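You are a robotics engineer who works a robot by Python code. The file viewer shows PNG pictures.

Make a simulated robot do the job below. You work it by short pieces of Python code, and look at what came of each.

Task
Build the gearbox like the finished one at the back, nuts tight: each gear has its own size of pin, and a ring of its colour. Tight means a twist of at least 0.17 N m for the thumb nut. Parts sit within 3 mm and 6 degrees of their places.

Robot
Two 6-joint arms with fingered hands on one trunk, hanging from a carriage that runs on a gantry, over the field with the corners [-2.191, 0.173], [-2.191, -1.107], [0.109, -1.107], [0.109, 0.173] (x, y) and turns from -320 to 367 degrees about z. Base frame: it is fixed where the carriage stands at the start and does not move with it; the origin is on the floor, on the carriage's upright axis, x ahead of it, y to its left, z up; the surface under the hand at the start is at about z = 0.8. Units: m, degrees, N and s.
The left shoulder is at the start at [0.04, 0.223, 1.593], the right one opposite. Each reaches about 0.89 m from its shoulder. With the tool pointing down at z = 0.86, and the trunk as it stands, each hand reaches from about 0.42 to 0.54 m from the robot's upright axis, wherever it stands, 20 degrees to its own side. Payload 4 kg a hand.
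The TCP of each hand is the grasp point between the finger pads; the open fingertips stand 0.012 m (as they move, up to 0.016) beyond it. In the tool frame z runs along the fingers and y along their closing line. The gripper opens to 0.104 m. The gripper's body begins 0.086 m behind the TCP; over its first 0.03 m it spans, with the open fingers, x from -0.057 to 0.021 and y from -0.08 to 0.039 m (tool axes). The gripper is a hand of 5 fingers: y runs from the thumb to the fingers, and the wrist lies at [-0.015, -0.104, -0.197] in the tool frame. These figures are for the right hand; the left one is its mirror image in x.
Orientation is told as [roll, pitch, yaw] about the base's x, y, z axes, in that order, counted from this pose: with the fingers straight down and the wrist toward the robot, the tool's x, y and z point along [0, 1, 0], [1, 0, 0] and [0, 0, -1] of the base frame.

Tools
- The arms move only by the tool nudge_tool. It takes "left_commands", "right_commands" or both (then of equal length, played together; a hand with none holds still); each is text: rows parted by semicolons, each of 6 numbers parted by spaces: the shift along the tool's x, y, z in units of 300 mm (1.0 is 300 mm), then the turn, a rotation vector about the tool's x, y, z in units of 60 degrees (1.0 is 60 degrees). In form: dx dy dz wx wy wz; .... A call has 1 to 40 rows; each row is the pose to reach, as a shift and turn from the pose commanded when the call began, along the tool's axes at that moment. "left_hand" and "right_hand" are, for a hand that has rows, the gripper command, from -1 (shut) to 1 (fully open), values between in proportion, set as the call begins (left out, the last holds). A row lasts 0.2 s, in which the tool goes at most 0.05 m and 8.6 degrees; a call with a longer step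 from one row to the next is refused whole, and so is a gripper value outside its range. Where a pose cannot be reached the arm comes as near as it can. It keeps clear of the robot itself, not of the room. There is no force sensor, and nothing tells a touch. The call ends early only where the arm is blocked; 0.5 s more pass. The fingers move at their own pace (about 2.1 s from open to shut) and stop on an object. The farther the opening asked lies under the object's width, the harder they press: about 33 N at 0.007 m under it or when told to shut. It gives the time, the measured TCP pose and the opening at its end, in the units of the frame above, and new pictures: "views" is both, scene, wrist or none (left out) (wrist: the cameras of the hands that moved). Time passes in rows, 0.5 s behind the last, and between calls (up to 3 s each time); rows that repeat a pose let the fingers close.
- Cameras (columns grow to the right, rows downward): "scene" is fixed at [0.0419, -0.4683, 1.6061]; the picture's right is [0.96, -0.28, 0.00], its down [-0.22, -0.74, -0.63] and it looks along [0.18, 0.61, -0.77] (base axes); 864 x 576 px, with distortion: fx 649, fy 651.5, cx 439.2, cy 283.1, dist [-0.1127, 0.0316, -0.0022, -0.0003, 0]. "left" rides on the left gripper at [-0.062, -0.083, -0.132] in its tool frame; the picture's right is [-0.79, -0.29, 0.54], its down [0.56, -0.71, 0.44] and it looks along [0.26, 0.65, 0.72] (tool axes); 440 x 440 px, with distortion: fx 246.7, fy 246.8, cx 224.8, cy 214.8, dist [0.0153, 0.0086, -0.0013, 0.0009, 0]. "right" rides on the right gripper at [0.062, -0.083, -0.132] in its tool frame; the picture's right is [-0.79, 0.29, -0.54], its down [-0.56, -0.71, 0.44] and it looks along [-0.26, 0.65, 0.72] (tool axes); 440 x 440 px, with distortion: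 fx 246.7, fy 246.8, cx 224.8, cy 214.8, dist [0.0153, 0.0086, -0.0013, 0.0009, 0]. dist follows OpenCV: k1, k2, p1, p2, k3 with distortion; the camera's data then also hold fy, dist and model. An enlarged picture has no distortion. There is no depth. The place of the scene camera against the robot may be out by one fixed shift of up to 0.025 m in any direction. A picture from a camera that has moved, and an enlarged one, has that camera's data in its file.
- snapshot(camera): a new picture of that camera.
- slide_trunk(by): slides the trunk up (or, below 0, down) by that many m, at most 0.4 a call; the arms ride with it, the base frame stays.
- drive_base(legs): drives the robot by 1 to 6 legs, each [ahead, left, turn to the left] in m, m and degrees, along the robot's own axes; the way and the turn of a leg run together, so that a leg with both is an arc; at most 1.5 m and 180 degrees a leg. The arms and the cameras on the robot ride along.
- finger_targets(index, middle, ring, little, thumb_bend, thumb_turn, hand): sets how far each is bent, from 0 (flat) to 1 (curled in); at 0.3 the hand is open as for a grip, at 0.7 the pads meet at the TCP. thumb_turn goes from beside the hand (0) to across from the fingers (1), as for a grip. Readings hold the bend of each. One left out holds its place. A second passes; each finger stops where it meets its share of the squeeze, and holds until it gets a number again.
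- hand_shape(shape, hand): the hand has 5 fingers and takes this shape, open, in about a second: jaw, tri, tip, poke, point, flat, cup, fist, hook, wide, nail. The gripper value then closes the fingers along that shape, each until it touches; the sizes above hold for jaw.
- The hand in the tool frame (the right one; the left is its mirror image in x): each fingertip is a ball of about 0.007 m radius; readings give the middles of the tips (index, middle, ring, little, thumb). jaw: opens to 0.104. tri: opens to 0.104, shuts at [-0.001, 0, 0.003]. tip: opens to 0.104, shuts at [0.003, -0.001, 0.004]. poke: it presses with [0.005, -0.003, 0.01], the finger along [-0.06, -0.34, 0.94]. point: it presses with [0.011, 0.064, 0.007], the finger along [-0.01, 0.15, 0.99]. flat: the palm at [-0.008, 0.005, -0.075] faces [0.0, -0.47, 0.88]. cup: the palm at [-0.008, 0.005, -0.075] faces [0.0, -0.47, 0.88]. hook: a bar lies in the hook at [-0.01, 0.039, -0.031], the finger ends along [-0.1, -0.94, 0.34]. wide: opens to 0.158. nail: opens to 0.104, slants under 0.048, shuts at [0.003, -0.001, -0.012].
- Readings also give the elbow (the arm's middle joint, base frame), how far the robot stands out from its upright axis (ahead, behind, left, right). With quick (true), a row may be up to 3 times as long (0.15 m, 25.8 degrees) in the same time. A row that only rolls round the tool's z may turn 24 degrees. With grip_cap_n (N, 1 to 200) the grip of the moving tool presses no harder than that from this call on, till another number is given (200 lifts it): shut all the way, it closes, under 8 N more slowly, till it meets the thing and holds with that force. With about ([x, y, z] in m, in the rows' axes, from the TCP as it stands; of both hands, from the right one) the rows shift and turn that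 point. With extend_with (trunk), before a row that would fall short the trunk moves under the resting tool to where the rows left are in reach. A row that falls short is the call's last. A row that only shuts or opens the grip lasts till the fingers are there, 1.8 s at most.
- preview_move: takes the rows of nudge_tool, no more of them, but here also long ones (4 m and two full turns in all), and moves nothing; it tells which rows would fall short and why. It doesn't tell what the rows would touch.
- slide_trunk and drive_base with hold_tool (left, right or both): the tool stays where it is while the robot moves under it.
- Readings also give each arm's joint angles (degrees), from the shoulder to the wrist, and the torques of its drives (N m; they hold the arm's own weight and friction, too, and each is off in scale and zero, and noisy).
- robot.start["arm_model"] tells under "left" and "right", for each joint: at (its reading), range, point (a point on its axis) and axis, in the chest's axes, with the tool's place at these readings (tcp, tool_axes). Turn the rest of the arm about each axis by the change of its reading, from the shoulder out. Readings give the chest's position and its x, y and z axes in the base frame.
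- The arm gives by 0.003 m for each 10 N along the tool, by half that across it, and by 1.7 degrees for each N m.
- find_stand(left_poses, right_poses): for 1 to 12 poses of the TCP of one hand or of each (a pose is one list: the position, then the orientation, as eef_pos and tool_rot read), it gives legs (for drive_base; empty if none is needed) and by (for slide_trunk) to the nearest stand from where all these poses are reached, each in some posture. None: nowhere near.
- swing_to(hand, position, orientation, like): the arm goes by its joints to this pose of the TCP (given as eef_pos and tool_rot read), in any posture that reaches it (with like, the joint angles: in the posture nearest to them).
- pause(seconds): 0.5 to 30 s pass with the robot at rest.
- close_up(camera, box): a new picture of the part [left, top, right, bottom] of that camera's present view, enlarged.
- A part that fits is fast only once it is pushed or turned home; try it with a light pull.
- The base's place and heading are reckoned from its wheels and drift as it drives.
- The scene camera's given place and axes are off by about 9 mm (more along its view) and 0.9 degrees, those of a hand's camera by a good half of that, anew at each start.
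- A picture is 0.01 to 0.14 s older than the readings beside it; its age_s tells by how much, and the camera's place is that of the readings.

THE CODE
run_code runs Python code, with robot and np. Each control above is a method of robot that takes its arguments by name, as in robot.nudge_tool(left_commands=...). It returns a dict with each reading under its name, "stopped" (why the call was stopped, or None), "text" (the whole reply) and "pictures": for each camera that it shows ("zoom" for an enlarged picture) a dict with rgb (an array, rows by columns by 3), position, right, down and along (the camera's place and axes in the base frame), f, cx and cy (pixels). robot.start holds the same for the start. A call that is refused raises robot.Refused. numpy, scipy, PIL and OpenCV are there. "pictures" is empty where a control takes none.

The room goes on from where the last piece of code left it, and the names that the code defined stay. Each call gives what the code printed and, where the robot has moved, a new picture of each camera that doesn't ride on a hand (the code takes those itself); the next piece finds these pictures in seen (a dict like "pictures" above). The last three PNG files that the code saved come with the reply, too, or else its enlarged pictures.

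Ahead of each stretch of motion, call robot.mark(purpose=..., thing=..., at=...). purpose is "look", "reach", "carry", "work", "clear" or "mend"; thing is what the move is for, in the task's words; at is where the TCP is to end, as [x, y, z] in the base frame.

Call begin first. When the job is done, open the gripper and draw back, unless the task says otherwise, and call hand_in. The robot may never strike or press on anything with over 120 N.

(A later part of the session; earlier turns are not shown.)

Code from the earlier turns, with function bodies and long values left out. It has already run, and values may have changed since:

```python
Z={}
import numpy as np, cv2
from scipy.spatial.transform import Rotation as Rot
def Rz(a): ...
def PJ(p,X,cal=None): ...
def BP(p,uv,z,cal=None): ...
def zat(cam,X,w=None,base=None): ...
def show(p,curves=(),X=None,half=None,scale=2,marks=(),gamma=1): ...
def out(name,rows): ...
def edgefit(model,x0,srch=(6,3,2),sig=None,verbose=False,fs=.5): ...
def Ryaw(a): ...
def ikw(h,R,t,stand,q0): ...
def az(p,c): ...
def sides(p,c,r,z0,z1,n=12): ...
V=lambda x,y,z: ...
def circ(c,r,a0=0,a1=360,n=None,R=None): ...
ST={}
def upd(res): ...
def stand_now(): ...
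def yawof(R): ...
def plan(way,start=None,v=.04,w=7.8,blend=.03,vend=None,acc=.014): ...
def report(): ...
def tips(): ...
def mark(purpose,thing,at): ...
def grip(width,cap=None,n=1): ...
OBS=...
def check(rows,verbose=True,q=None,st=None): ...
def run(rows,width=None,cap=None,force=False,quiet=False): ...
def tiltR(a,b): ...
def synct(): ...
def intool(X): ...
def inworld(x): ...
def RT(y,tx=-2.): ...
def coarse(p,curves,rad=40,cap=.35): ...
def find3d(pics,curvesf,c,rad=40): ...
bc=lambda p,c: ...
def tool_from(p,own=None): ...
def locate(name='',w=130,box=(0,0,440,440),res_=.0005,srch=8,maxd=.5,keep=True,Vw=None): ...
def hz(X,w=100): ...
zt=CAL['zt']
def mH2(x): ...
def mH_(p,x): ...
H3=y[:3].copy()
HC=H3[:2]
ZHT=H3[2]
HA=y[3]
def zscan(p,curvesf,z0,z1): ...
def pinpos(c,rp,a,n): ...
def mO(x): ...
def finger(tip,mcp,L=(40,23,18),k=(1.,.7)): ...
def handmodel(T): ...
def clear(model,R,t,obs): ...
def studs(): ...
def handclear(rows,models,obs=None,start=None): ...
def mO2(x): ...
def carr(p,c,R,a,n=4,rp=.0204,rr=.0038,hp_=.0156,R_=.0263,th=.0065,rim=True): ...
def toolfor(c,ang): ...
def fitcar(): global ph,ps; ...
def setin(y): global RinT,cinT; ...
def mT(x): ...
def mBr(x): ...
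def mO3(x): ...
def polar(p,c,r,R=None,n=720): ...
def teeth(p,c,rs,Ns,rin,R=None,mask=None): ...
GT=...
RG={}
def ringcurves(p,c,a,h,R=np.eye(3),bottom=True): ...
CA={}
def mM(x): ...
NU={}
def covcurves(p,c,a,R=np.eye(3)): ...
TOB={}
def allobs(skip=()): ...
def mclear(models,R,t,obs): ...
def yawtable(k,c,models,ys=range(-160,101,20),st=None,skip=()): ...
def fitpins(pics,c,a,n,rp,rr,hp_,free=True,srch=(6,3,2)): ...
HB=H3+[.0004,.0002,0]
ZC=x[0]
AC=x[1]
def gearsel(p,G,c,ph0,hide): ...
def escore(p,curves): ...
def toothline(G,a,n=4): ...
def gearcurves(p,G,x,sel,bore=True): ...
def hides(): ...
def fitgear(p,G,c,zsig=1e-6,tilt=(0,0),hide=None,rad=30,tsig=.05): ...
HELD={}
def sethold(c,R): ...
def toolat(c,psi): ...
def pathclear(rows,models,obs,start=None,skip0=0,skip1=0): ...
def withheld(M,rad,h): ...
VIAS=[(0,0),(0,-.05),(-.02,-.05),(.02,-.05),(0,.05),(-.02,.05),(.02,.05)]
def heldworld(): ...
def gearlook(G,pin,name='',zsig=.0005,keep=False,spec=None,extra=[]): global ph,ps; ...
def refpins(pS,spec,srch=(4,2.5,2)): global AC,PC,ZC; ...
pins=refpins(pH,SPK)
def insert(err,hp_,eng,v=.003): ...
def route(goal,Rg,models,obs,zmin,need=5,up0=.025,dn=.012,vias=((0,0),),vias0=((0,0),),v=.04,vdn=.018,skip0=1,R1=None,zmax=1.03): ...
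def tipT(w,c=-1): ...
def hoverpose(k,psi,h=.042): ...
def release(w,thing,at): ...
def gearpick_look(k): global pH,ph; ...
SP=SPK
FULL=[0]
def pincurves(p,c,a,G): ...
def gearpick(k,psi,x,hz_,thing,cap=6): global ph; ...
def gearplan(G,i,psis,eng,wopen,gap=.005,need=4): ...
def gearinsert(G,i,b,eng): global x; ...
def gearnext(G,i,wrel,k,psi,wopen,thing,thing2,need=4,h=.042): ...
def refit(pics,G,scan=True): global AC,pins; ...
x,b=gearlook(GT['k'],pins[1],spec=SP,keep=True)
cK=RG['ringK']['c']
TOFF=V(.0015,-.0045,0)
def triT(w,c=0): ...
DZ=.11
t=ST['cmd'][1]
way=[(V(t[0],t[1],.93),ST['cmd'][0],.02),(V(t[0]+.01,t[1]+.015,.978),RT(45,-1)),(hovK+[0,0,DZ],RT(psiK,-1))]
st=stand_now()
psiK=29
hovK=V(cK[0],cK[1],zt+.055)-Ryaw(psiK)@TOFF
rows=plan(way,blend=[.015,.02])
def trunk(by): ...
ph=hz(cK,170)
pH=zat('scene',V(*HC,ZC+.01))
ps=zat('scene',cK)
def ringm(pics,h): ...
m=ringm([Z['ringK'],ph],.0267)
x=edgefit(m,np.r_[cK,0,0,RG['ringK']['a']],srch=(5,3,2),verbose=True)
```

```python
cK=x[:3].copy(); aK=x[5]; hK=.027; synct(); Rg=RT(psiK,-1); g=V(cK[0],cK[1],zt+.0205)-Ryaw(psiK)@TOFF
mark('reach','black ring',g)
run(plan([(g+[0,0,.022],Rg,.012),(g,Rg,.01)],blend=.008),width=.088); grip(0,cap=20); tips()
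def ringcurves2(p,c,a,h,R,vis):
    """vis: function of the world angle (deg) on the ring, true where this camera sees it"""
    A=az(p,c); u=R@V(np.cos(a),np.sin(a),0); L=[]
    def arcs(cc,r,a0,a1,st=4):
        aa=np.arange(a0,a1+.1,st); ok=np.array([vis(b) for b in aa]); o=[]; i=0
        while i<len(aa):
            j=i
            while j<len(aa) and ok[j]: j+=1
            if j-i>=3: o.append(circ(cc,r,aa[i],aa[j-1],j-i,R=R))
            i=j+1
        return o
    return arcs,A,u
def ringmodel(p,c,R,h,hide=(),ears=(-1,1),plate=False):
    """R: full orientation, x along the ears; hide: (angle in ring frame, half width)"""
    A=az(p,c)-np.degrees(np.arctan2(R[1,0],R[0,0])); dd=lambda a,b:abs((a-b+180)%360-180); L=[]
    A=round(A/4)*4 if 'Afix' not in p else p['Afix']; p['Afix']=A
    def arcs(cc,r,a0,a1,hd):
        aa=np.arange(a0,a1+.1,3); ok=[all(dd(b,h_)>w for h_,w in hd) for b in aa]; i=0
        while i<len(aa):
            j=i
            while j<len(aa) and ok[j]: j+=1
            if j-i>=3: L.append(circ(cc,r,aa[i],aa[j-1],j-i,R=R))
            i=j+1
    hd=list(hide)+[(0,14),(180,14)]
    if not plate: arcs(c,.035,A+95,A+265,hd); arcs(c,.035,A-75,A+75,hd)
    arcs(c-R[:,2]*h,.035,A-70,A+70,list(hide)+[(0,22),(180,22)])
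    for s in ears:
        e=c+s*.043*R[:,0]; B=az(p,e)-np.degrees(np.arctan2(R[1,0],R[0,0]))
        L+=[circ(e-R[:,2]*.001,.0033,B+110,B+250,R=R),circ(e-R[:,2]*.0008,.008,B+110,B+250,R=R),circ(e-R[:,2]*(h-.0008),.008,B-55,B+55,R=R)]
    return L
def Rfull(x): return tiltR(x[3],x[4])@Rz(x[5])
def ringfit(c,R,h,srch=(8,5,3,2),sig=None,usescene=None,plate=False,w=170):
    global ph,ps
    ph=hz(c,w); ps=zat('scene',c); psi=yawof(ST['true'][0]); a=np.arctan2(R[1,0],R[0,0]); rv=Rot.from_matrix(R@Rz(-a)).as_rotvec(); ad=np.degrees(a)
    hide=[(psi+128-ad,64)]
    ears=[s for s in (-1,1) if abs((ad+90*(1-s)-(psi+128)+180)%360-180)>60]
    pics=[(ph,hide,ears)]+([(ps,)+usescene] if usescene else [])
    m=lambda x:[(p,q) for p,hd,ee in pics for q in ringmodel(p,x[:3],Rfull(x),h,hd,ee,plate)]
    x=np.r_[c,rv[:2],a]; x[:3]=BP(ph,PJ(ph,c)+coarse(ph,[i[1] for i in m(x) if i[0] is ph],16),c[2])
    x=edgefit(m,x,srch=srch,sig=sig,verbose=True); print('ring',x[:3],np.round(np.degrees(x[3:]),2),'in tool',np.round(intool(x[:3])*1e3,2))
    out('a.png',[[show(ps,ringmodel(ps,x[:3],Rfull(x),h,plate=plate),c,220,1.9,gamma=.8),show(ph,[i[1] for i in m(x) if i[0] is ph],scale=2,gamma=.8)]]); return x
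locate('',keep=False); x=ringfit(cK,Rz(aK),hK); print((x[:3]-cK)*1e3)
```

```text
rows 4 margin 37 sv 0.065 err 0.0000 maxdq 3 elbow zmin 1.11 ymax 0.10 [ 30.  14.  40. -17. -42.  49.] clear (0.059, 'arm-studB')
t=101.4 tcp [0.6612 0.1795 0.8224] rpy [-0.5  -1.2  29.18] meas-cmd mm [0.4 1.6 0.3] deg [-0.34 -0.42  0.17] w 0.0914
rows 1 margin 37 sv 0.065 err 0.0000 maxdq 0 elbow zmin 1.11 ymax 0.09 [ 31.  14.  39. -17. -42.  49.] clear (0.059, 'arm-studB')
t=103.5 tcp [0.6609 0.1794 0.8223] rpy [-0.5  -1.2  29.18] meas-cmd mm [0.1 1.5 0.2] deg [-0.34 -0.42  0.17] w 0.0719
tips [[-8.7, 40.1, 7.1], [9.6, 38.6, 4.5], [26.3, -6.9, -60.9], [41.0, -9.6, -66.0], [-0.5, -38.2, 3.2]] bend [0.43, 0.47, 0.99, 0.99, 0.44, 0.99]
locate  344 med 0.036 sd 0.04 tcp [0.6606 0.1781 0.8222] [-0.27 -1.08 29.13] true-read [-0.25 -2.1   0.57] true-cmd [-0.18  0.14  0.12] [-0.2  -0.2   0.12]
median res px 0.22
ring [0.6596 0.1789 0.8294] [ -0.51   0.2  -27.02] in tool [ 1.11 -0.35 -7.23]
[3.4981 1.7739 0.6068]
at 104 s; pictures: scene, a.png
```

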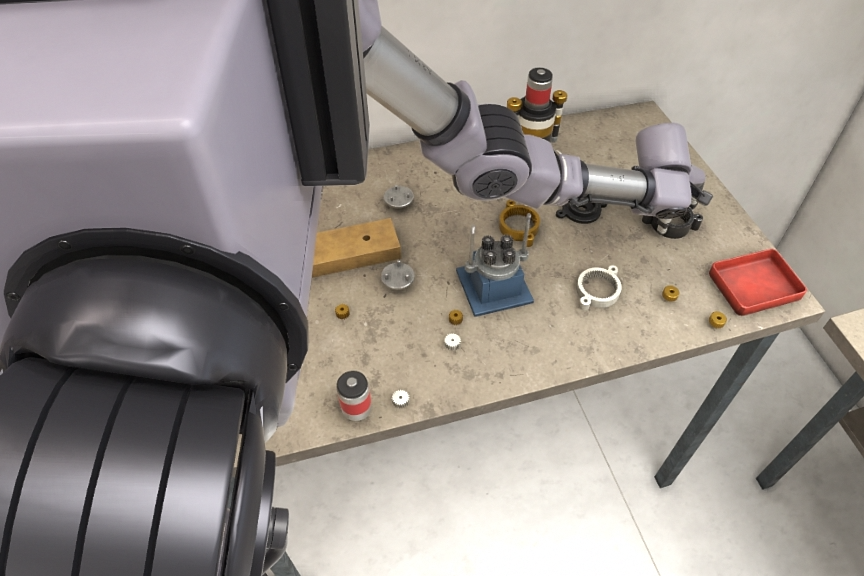

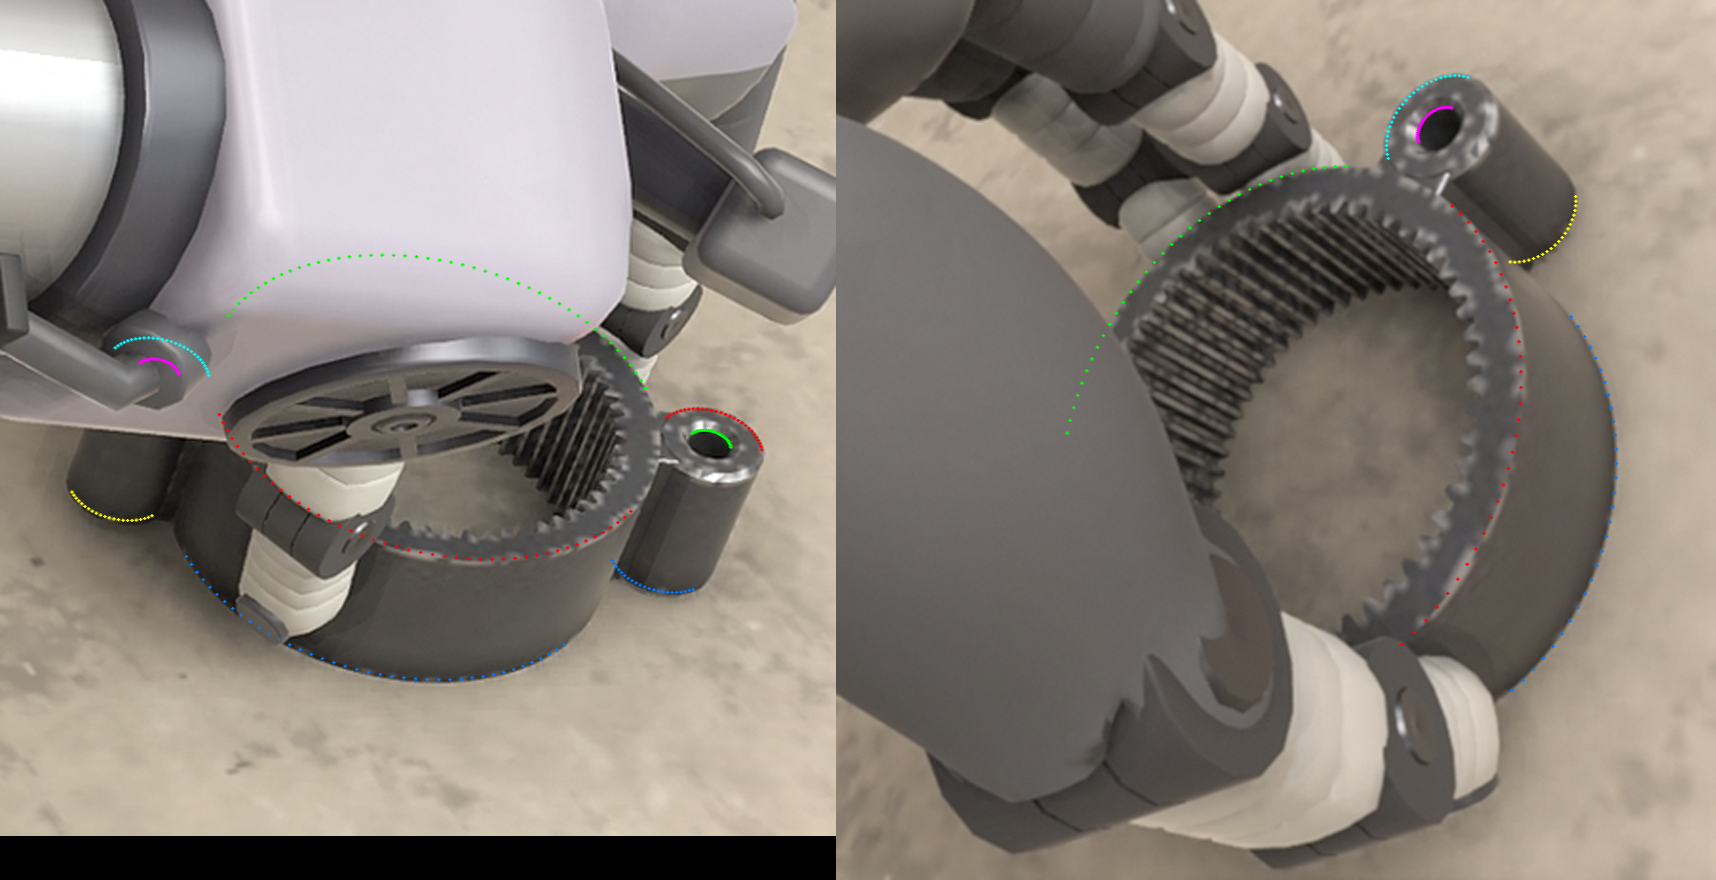

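```python
sethold(x[:3],Rfull(x)); synct()
for kk in ('ringK','ringK1','ringK-1'): TOB.pop(kk)
def toolfull(c,ang): R=Rz(np.radians(ang))@HELD['R'].T; return np.asarray(c)-R@HELD['c'],R
ZS=ZHT+.084
goal,Rg=toolfull(V(*HC,ZS+.004+hK),np.degrees(HA))
mark('carry','black ring',goal-[0,0,.088])
trunk(DZ); tips()
R,t=ST['cmd']; mid=toolfull(V(.50,.16,ZS+.016+hK),-14)
rows=plan([(*mid,.035),(goal+[0,0,.012],Rg,.03),(goal,Rg,.012)],blend=[.05,.012]); check(rows)
for R,t in rows: print(np.round(t+R@HELD['c']-[0,0,hK]-V(*HC,ZS),3),round(yawof(R)))
```

```text
t=105.4 tcp [0.6621 0.1784 0.9312] rpy [-0.5  -1.2  29.18] meas-cmd mm [ 1.5  0.3 -1. ] deg [-0.14 -0.22  0.05] w 0.0713
[-0.0401, -0.1484, 1.4957]
tips [[-8.5, 39.1, 6.9], [9.6, 38.6, 4.5], [26.4, -3.7, -64.6], [43.6, -6.2, -71.0], [0.4, -38.6, 3.5]] bend [0.43, 0.47, 1.0, 1.0, 0.45, 0.99]
rows 14 margin 19 sv 0.077 err 0.0000 maxdq 12 elbow zmin 1.15 ymax 0.12 [-27.  -4. 115. -40. -76.  74.] clear (0.117, 'wrist-studA')
[ 0.343  0.047 -0.04 ] 30
[ 0.322  0.044 -0.032] 32
[ 0.29   0.041 -0.02 ] 34
[ 0.259  0.037 -0.009] 37
[0.227 0.033 0.003] 39
[0.195 0.029 0.011] 42
[0.165 0.025 0.015] 44
[0.136 0.02  0.016] 46
[0.107 0.016 0.016] 48
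[0.078 0.012 0.016] 50
[0.049 0.007 0.016] 53
[0.02  0.003 0.016] 55
[0.001 0.    0.012] 56
[0.    0.    0.004] 56
at 105 s; pictures: scene
```

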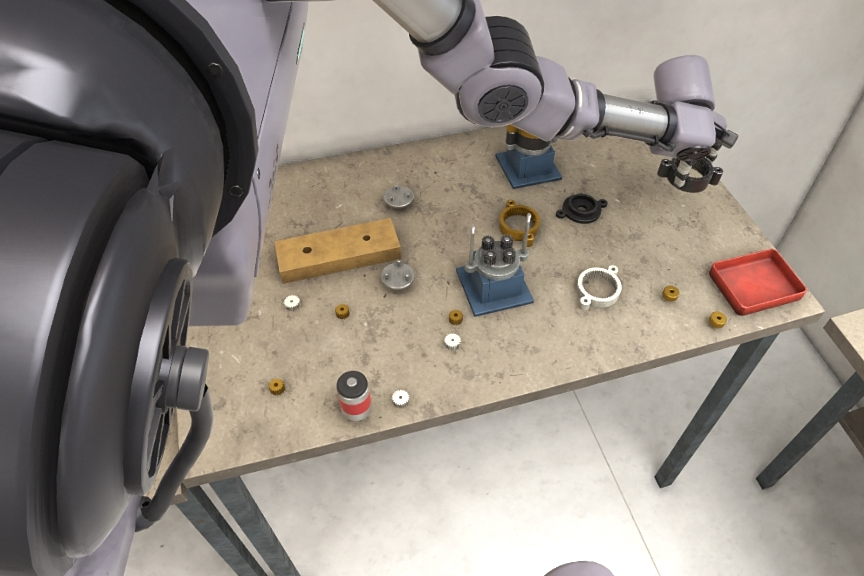

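```python
locate('',keep=False,srch=10); x=ringfit(inworld(HELD['c']),ST['true'][0]@HELD['R'],hK,usescene=([(90,50)],[1]))
```

```text
locate  450 med 0.032 sd 0.06 tcp [0.6608 0.1779 0.9307] [-0.31 -1.06 29.14] true-read [-0.11 -1.87  0.33] true-cmd [ 0.27 -0.19 -1.54] [-0.05  0.    0.02]
median res px 0.34
ring [0.6601 0.1789 0.9367] [  0.31   0.32 -27.19] in tool [ 1.21 -0.07 -6.04]
at 105 s; pictures: a.png
```

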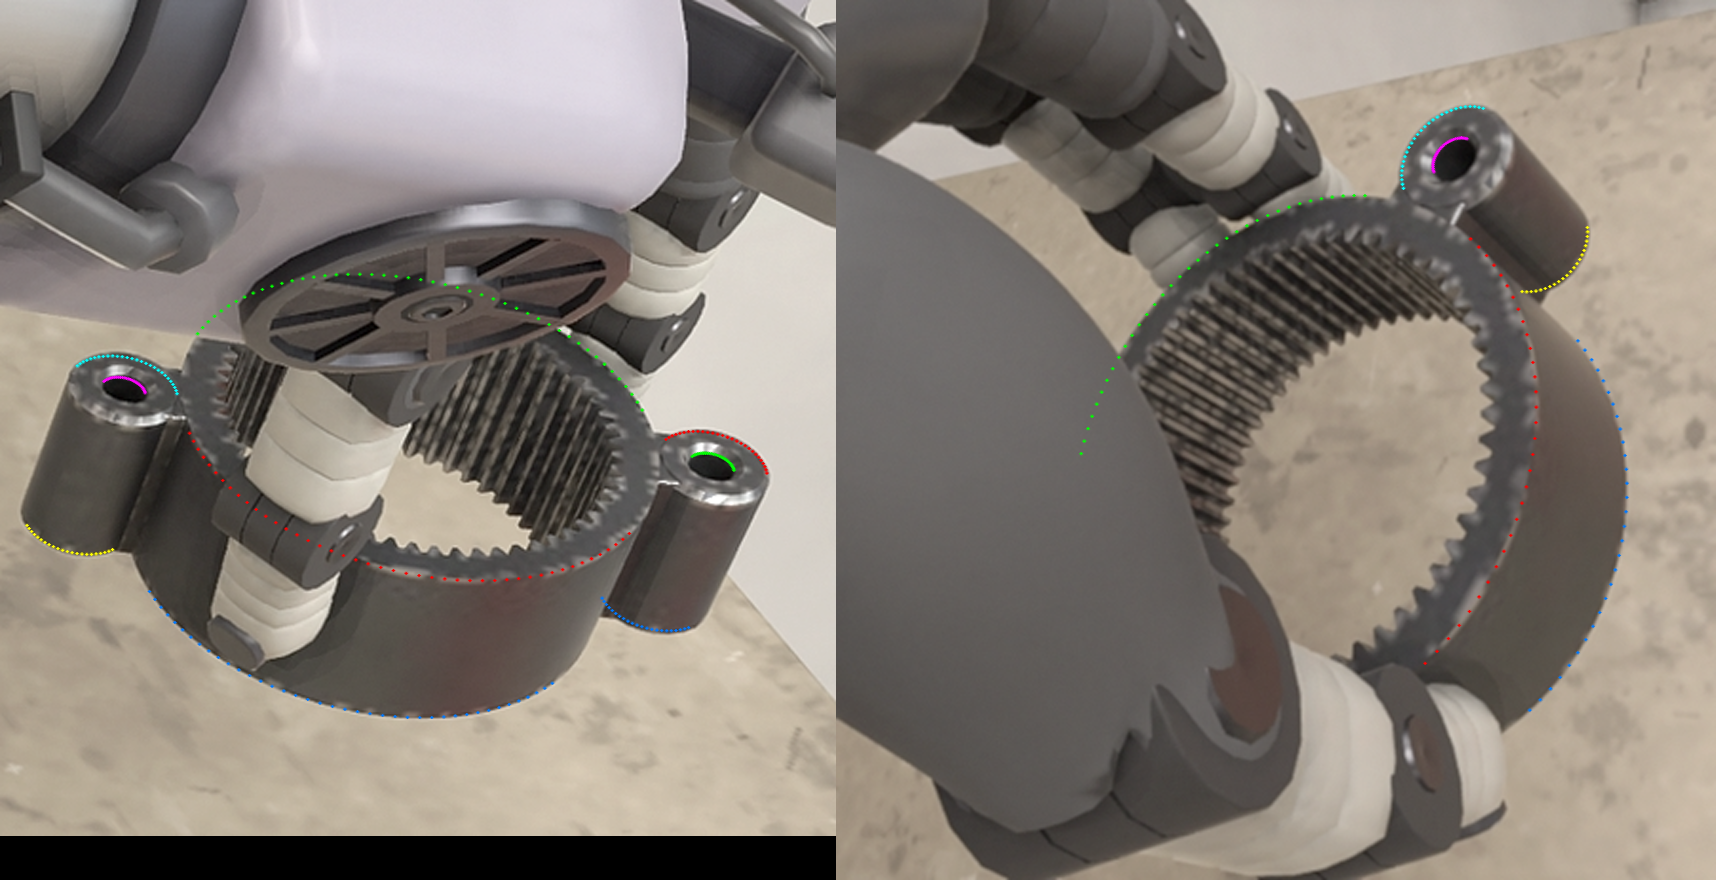

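```python
sethold(x[:3],Rfull(x)); synct()
goal,Rg=toolfull(V(*HC,ZS+.005+hK),np.degrees(HA)); mid=toolfull(V(.50,.16,ZS+.016+hK),-14)
run(plan([(*mid,.035),(goal+[0,0,.011],Rg,.03),(goal,Rg,.012)],blend=[.05,.012])); tips()
locate('RK',srch=10); x=ringfit(inworld(HELD['c']),ST['true'][0]@HELD['R'],hK)
def earerr(x,h):
    R=Rfull(x)
    for s in (-1,1): print('ear',s,np.round((x[:3]+s*.043*R[:,0]-h*R[:,2]-V(*HC,ZS)-s*.043*V(np.cos(HA),np.sin(HA),0))*1e3,2))
earerr(x,hK)
pw=hz(V(*HC,ZS),260); sc=lambda p:[q for s in (-1,1) for q in sides(p,H3+[s*.043,0,0],.003,ZHT+.03,ZS-.002)]
out('b.png',[[show(ps,sc(ps),scale=1),show(pw,sc(pw),scale=1.8)]])
```

```text
rows 14 margin 19 sv 0.076 err 0.0000 maxdq 12 elbow zmin 1.16 ymax 0.12 [-27.  -4. 116. -39. -76.  74.] clear (0.119, 'wrist-studA')
t=108.7 tcp [0.3088 0.1322 0.9817] rpy [-0.6  -1.4  55.98] meas-cmd mm [-0.1  1.7  0.1] deg [ 0.26 -0.01 -0.28] w 0.0698
tips [[-8.5, 39.1, 6.9], [9.6, 38.6, 4.5], [26.4, -3.7, -64.6], [43.6, -6.2, -71.0], [0.4, -38.6, 3.5]] bend [0.43, 0.46, 1.0, 1.0, 0.46, 0.99]
locate RK 599 med 0.036 sd 0.04 tcp [0.3086 0.1323 0.982 ] [-0.57 -1.45 55.96] true-read [-0.86 -0.07  0.84] true-cmd [-0.33  1.81  0.39] [ 0.32 -0.01 -0.3 ]
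median res px 0.30
ring [0.3076 0.1325 0.9884] [ 0.27  2.41 -0.7 ] in tool [ 0.87 -0.29 -6.45]
ear -1 [-1.27  1.99  7.64]
ear 1 [-1.35  1.07  4.02]
at 109 s; pictures: scene, a.png, b.png
```

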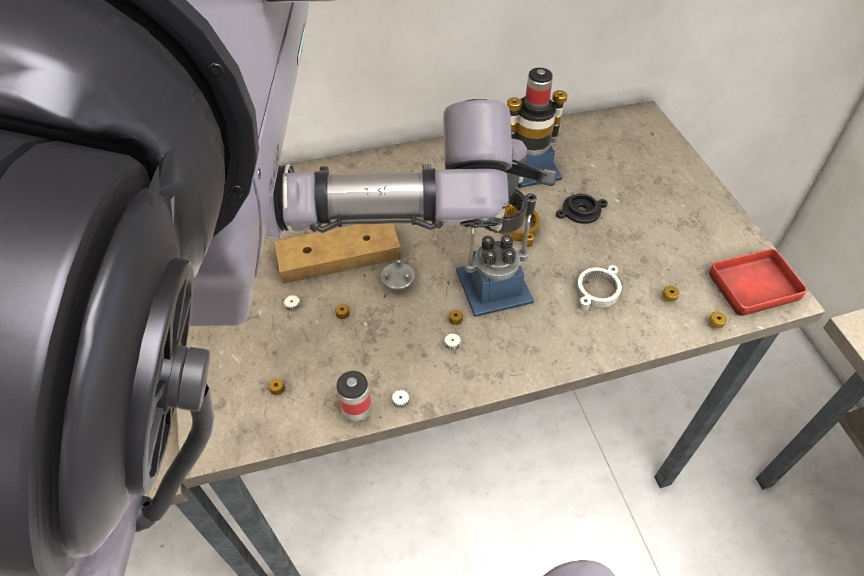

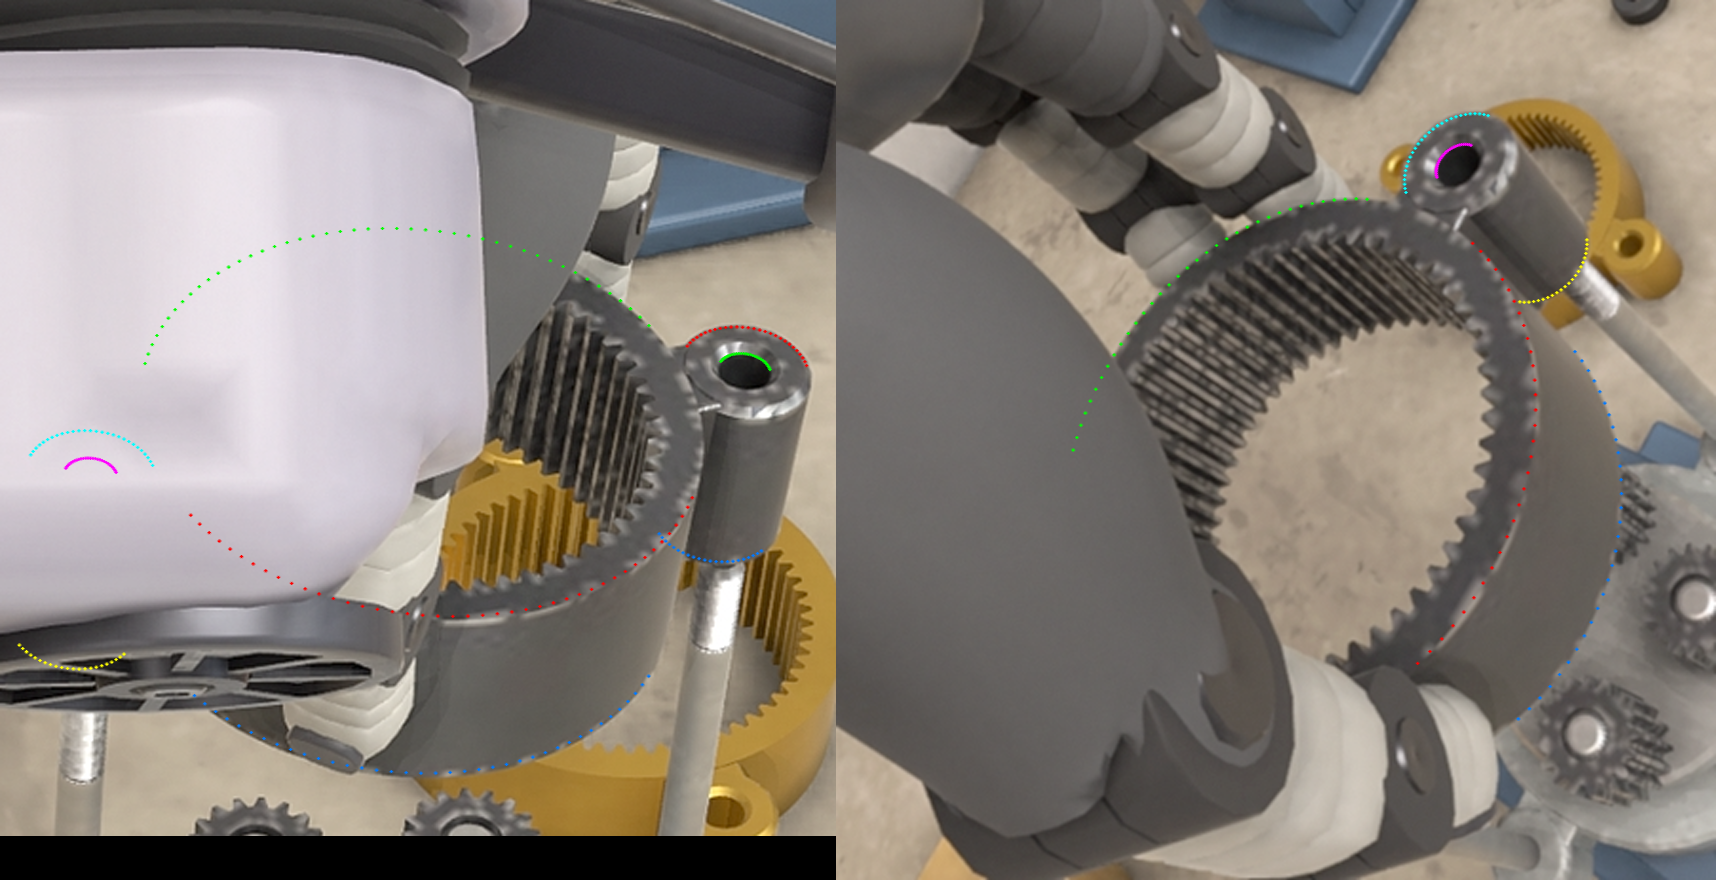

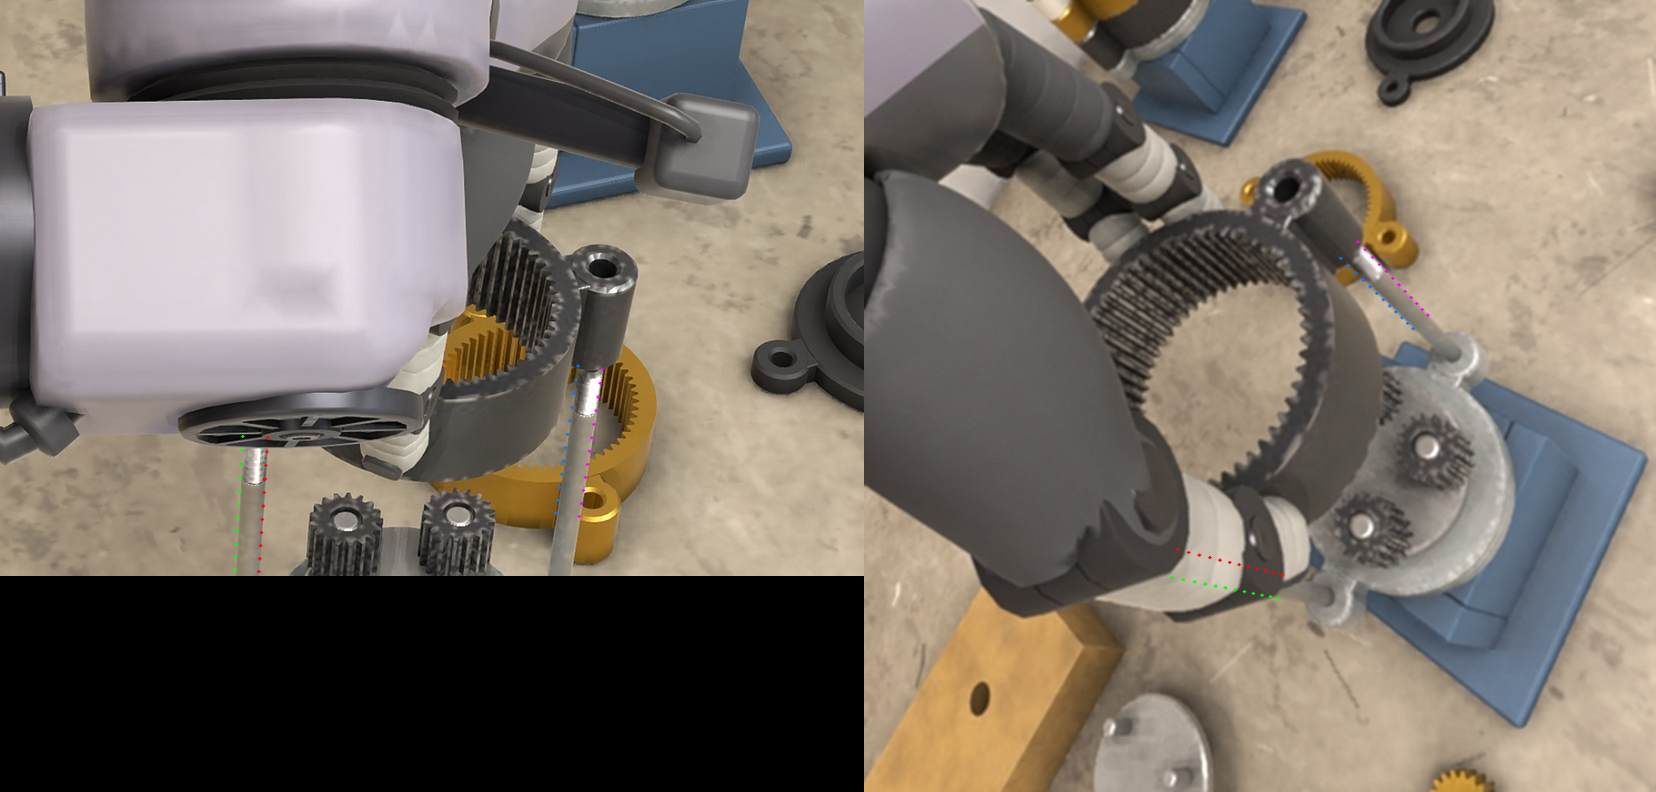

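```python
x=ringfit(x[:3],Rfull(x),hK,srch=(4,3,2),usescene=([(150,100)],[1])); earerr(x,hK)
```

```text
median res px 0.35
ring [0.3076 0.1328 0.9877] [ 0.54  1.77 -0.84] in tool [ 1.   -0.04 -5.76]
ear -1 [-0.94  2.51  6.47]
ear 1 [-0.99  1.39  3.8 ]
at 109 s; pictures: a.png
```

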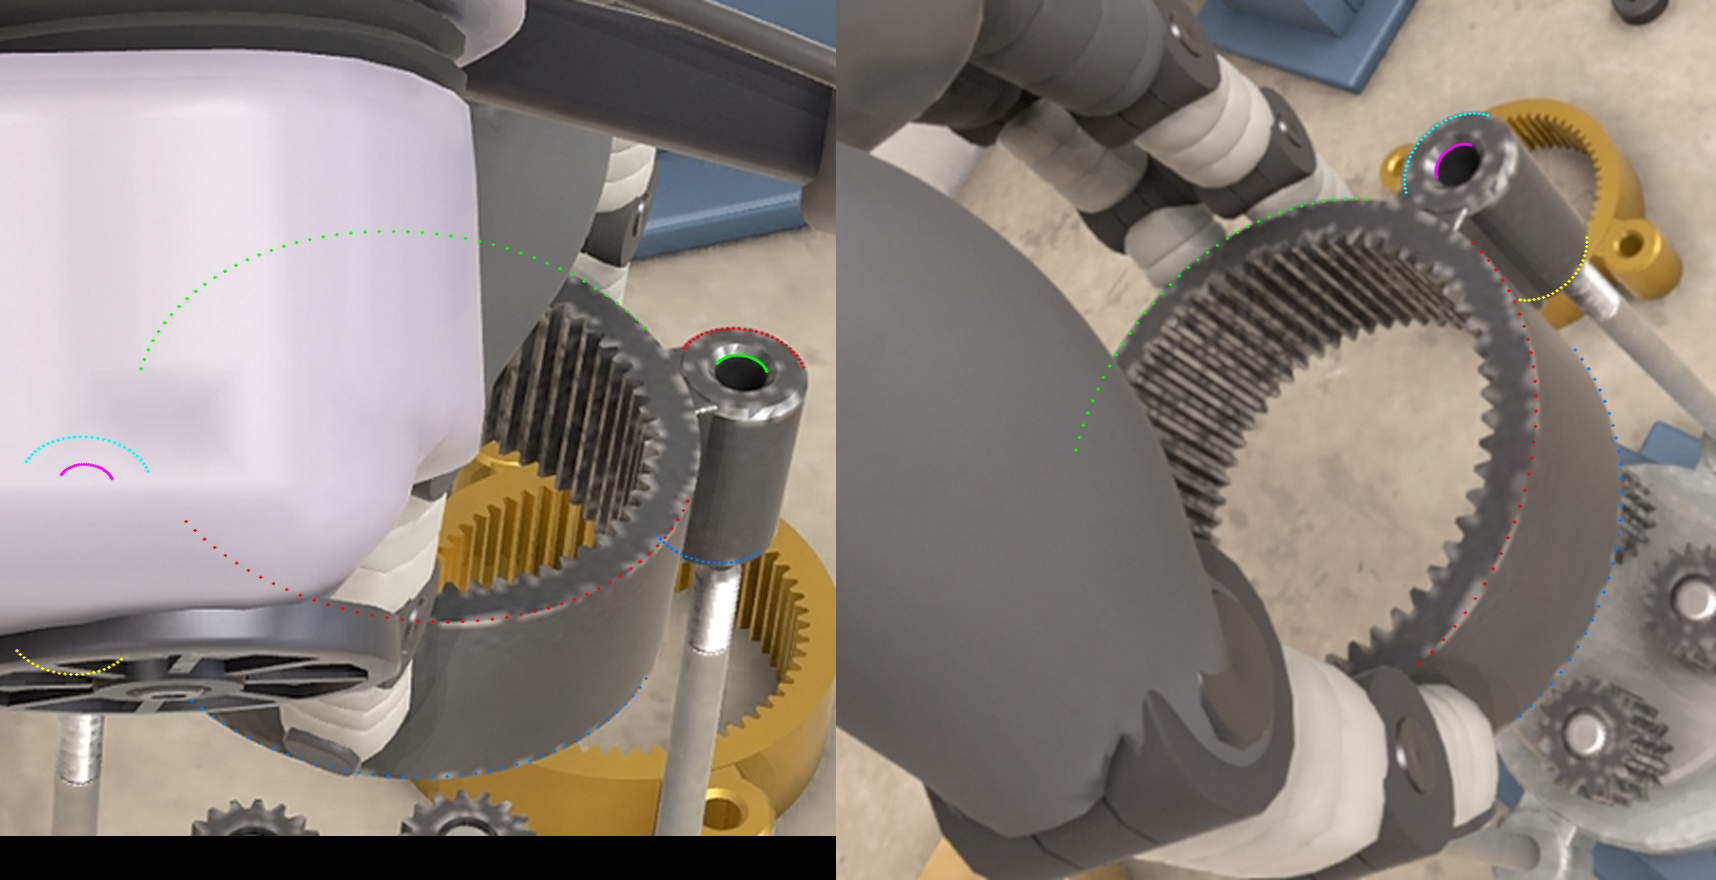

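```python
sethold(x[:3],Rfull(x)); synct(); HAd=np.degrees(HA)
a=toolfull(V(*HC,ZS+.003+hK),HAd); b_=toolfull(V(*HC,ZS-.008+hK),HAd)
run(plan([(*a,.004),(*b_,.003)],blend=.001)); tips()
locate('',keep=False,srch=10); x=ringfit(inworld(HELD['c']),ST['true'][0]@HELD['R'],hK,usescene=([(150,100)],[1])); earerr(x,hK)
```

```text
rows 7 margin 19 sv 0.117 err 0.0000 maxdq 1 elbow zmin 1.18 ymax 0.07 [-28.  -4. 114. -41. -72.  78.] clear (0.105, 'wrist-studA')
t=110.3 tcp [0.3108 0.1297 0.9696] rpy [-2.6  -1.9  57.18] meas-cmd mm [ 1.9 -0.9  0.7] deg [-0.22 -0.16  0.41] w 0.0698
tips [[-8.5, 39.1, 6.9], [9.6, 38.6, 4.5], [26.4, -3.7, -64.6], [43.6, -6.2, -71.0], [0.4, -38.6, 3.5]] bend [0.43, 0.46, 1.0, 1.0, 0.46, 0.99]
locate  615 med 0.032 sd 0.04 tcp [0.3094 0.1299 0.9695] [-2.39 -1.89 57.01] true-read [ 0.17 -0.6   0.23] true-cmd [ 0.51 -0.69  0.65] [-0.12  0.02  0.24]
median res px 0.49
ring [0.3079 0.1294 0.9765] [-0.07  0.72  0.06] in tool [ 0.67 -0.96 -7.  ]
ear -1 [-0.12 -1.78 -5.59]
ear 1 [-0.13 -1.56 -6.67]
at 110 s; pictures: scene, a.png
```

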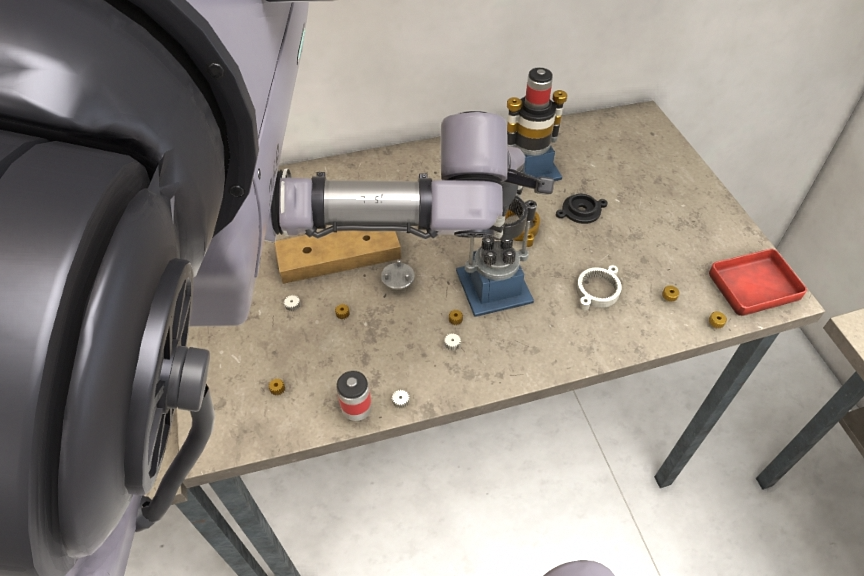

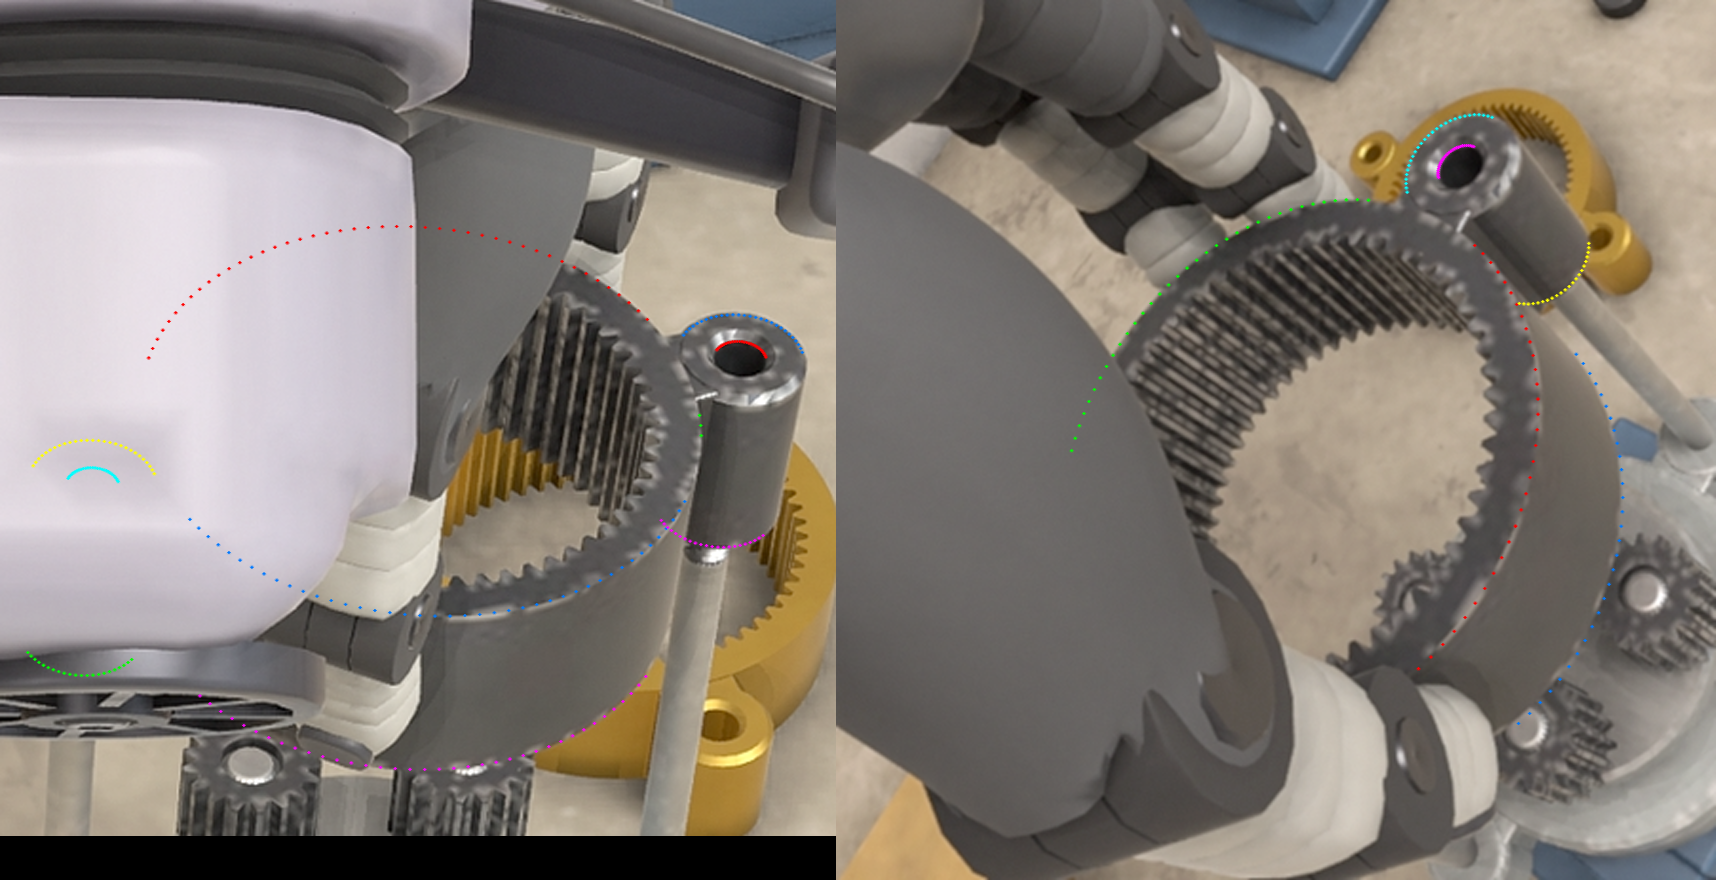

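```python
import inspect
np.set_printoptions(precision=4,suppress=True)
print(OBS); print(TOB); print(GT); print(CA); print(RG); print(NU); print(VIAS); print(SP,ZC,ZHT,HC,HB,HA,np.degrees(AC),ST['true'],HELD)
```

```text
{'studA': ([np.float64(0.26498688945418275), np.float64(0.13140781418982475)], 0.004, np.float64(0.9552109939933442)), 'studB': ([np.float64(0.3509868894541827), np.float64(0.13140781418982475)], 0.004, np.float64(0.9552109939933442)), 'ref': ([0.47, 0.39], 0.056, 1.013), 'motor': (array([ 0.0488, -0.0312]), 0.0225, np.float64(0.8876109940829499)), 'housing': (array([0.3077, 0.1311]), 0.035, np.float64(0.8715999285177934)), 'disc': (array([0.3077, 0.1311]), 0.0265, np.float64(0.8824848806602501)), 'pin0': (array([0.3191, 0.1141]), 0.00941, np.float64(0.8984848806602501)), 'pin1': (array([0.3251, 0.1424]), 0.0095, np.float64(0.8984848806602501)), 'pin2': (array([0.2968, 0.1484]), 0.00941, np.float64(0.8984848806602501)), 'pin3': (array([0.2908, 0.1201]), 0.00941, np.float64(0.8984848806602501))}
{'g1': (array([0.0619, 0.1445]), 0.0109, np.float64(0.8146109940829499)), 'g2': (array([0.2283, 0.085 ]), 0.0109, np.float64(0.8146109940829499)), 'g3': (array([-0.0553,  0.037 ]), 0.0109, np.float64(0.8146109940829499)), 'w1': (array([-0.0119,  0.1841]), 0.0124, np.float64(0.8116109940829499)), 'w2': (array([0.2106, 0.0436]), 0.0124, np.float64(0.8116109940829499)), 'w3': (array([ 0.1116, -0.0294]), 0.0124, np.float64(0.8116109940829499)), 'cM': (array([0.1605, 0.1812]), 0.027, np.float64(0.8359792619805196)), 'cS': (array([0.2071, 0.363 ]), 0.027, np.float64(0.8266419424240531)), 'ringG': (array([0.3951, 0.2477]), 0.035, np.float64(0.8207985204665516)), 'ringG-1': (array([0.3957, 0.2047]), 0.008, np.float64(0.8207985204665516)), 'ringG1': (array([0.3946, 0.2907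]), 0.008, np.float64(0.8207985204665516)), 'ringW': (array([0.468, 0.077]), 0.035, np.float64(0.8174287173890191)), 'ringW-1': (array([0.4322, 0.0532]), 0.008, np.float64(0.8174287173890191)), 'ringW1': (array([0.5037, 0.1009]), 0.008, np.float64(0.8174287173890191)), 'cover': (array([0.5203, 0.2568]), 0.035, np.float64(0.8180109940829499)), 'cover-1': (array([0.4773, 0.2543]), 0.008, np.float64(0.8080109940829499)), 'cover1': (array([0.5632, 0.2592]), 0.008, np.float64(0.8080109940829499)), 'n1': (array([0.5722, 0.0283]), 0.0125, np.float64(0.8216109940829499)), 'n2': (array([ 0.6187, -0.04  ]), 0.0125, np.float64(0.8216109940829499)), 'motor': (array([ 0.0488, -0.0312]), 0.0225, np.float64(0.8876109940829499)), 'blk00': (array([-0.005,  0.25 ]), 0.02, np.float64(0.8366109940829499)), 'blk01': (array([-0.005,  0.287]), 0.02, np.float64(0.8366109940829499)), 'blk10': (array([0.0163, 0.25  ]), 0.02, np.float64(0.8366109940829499)), 'blk11': (array([0.0163, 0.287 ]), 0.02, np.float64(0.8366109940829499)), 'blk20': (array([0.0375, 0.25  ]), 0.02, np.float64(0.8366109940829499)), 'blk21': (array([0.0375, 0.287 ]), 0.02, np.float64(0.8366109940829499)), 'blk30': (array([0.0588, 0.25  ]), 0.02, np.float64(0.8366109940829499)), 'blk31': (array([0.0588, 0.287 ]), 0.02, np.float64(0.8366109940829499)), 'blk40': (array([0.08, 0.25]), 0.02, np.float64(0.8366109940829499)), 'blk41': (array([0.08 , 0.287]), 0.02, np.float64(0.8366109940829499)), 'blk50': (array([0.1013, 0.25  ]), 0.02, np.float64(0.8366109940829499)), 'blk51': (array([0.1013, 0.287 ]), 0.02, np.float64(0.8366109940829499)), 'blk60': (array([0.1225, 0.25  ]), 0.02, np.float64(0.8366109940829499)), 'blk61': (array([0.1225, 0.287 ]), 0.02, np.float64(0.8366109940829499)), 'blk70': (array([0.1438, 0.25  ]), 0.02, np.float64(0.8366109940829499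)), 'blk71': (array([0.1438, 0.287 ]), 0.02, np.float64(0.8366109940829499)), 'blk80': (array([0.165, 0.25 ]), 0.02, np.float64(0.8366109940829499)), 'blk81': (array([0.165, 0.287]), 0.02, np.float64(0.8366109940829499)), 'stand': (array([0.3077, 0.1311]), 0.048, np.float64(0.8615999285177934)), 'foot': (array([0.3077, 0.1311]), 0.07, np.float64(0.8086109940829499))}
{'k': {'h': 0.016, 'rb': 0.00421, 'ro': 0.00941, 'N': 17, 'hm': 0.01585}, 'g': {'h': 0.013, 'rb': 0.00318, 'ro': 0.011, 'N': 20}, 'w': {'h': 0.01, 'rb': 0.00236, 'ro': 0.0125, 'N': 23}}
{'cM': {'c': array([0.1605, 0.1812, 0.8236]), 'a': np.float64(1.2273738795188833), 'rp': np.float64(0.018992353990641093), 'rr': np.float64(0.002851751804450484), 'hp': np.float64(0.012368267897569734), 'R': np.float64(0.026031746007887022), 'th': np.float64(0.007367213457457293)}, 'cS': {'c': array([0.2071, 0.363 , 0.8206]), 'a': np.float64(1.5811929880008484), 'rp': np.float64(0.017439333868654296), 'rr': np.float64(0.0021305664687135554), 'hp': np.float64(0.006030948341103214), 'R': np.float64(0.02612038794463792), 'th': np.float64(0.007061950945616689)}}
{'ringK': {'c': array([0.6561, 0.1771, 0.8289]), 'a': np.float64(-0.4726828376601693), 'h': np.float64(0.027247323129071927)}, 'ringG': {'c': array([0.3951, 0.2477, 0.8208]), 'a': np.float64(1.5833231331238922), 'h': np.float64(0.019187526383601633)}, 'ringW': {'c': array([0.468 , 0.077 , 0.8174]), 'a': np.float64(0.5874214202244824), 'h': np.float64(0.015817723306069217)}, 'cover': {'c': array([0.5203, 0.2568, 0.808 ]), 'a': np.float64(0.05663408998466132), 'h': 0.0064}}
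{'n1': array([0.5722, 0.0283, 0.8216]), 'n2': array([ 0.6187, -0.04  ,  0.8216])}
[(0, 0), (0, -0.05), (-0.02, -0.05), (0.02, -0.05), (0, 0.05), (-0.02, 0.05), (0.02, 0.05)]
(4, 0.0205, 0.0038, 0.0156) 0.8824848806602501 0.8715999285177934 [0.3077 0.1311] [0.3081 0.1313 0.8716] -0.001445960334883524 -56.967525430643256 (array([[-0.8373,  0.5442,  0.0529],
       [ 0.5452,  0.8383,  0.0049],
       [-0.0417,  0.0329, -0.9986]]), array([0.3094, 0.1299, 0.9695])) {'c': array([ 0.001 , -0.    , -0.0058]), 'R': array([[-0.8357,  0.5476, -0.0408],
       [ 0.5466,  0.8367,  0.0349],
       [ 0.0533,  0.0068, -0.9986]])}
at 110 s; pictures: none, as the robot has not moved
```

```python
locate('',keep=False); c,tl=heldworld(); print(c,np.degrees(tl))
ph=hz(c,200); ps=zat('scene',c-[0,0,.02])
out('a.png',[[show(ps,[],c-[0,0,.03],280,1.6,gamma=.8),show(ph,[],scale=2,gamma=.8)]])
```

```text
(goal, Rg, models, obs, zmin, need=5, up0=0.025, dn=0.012, vias=((0, 0),), vias0=((0, 0),), v=0.04, vdn=0.018, skip0=1, R1=None, zmax=1.03)
locate  618 med 0.034 sd 0.04 tcp [0.3094 0.1299 0.9695] [-2.39 -1.89 57.01] true-read [ 0.17 -0.61  0.23] true-cmd [ 0.51 -0.7   0.65] [-0.12  0.02  0.25]
[0.3082 0.1304 0.9752] [-0.1176  0.018 ]
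at 110 s; pictures: a.png
```

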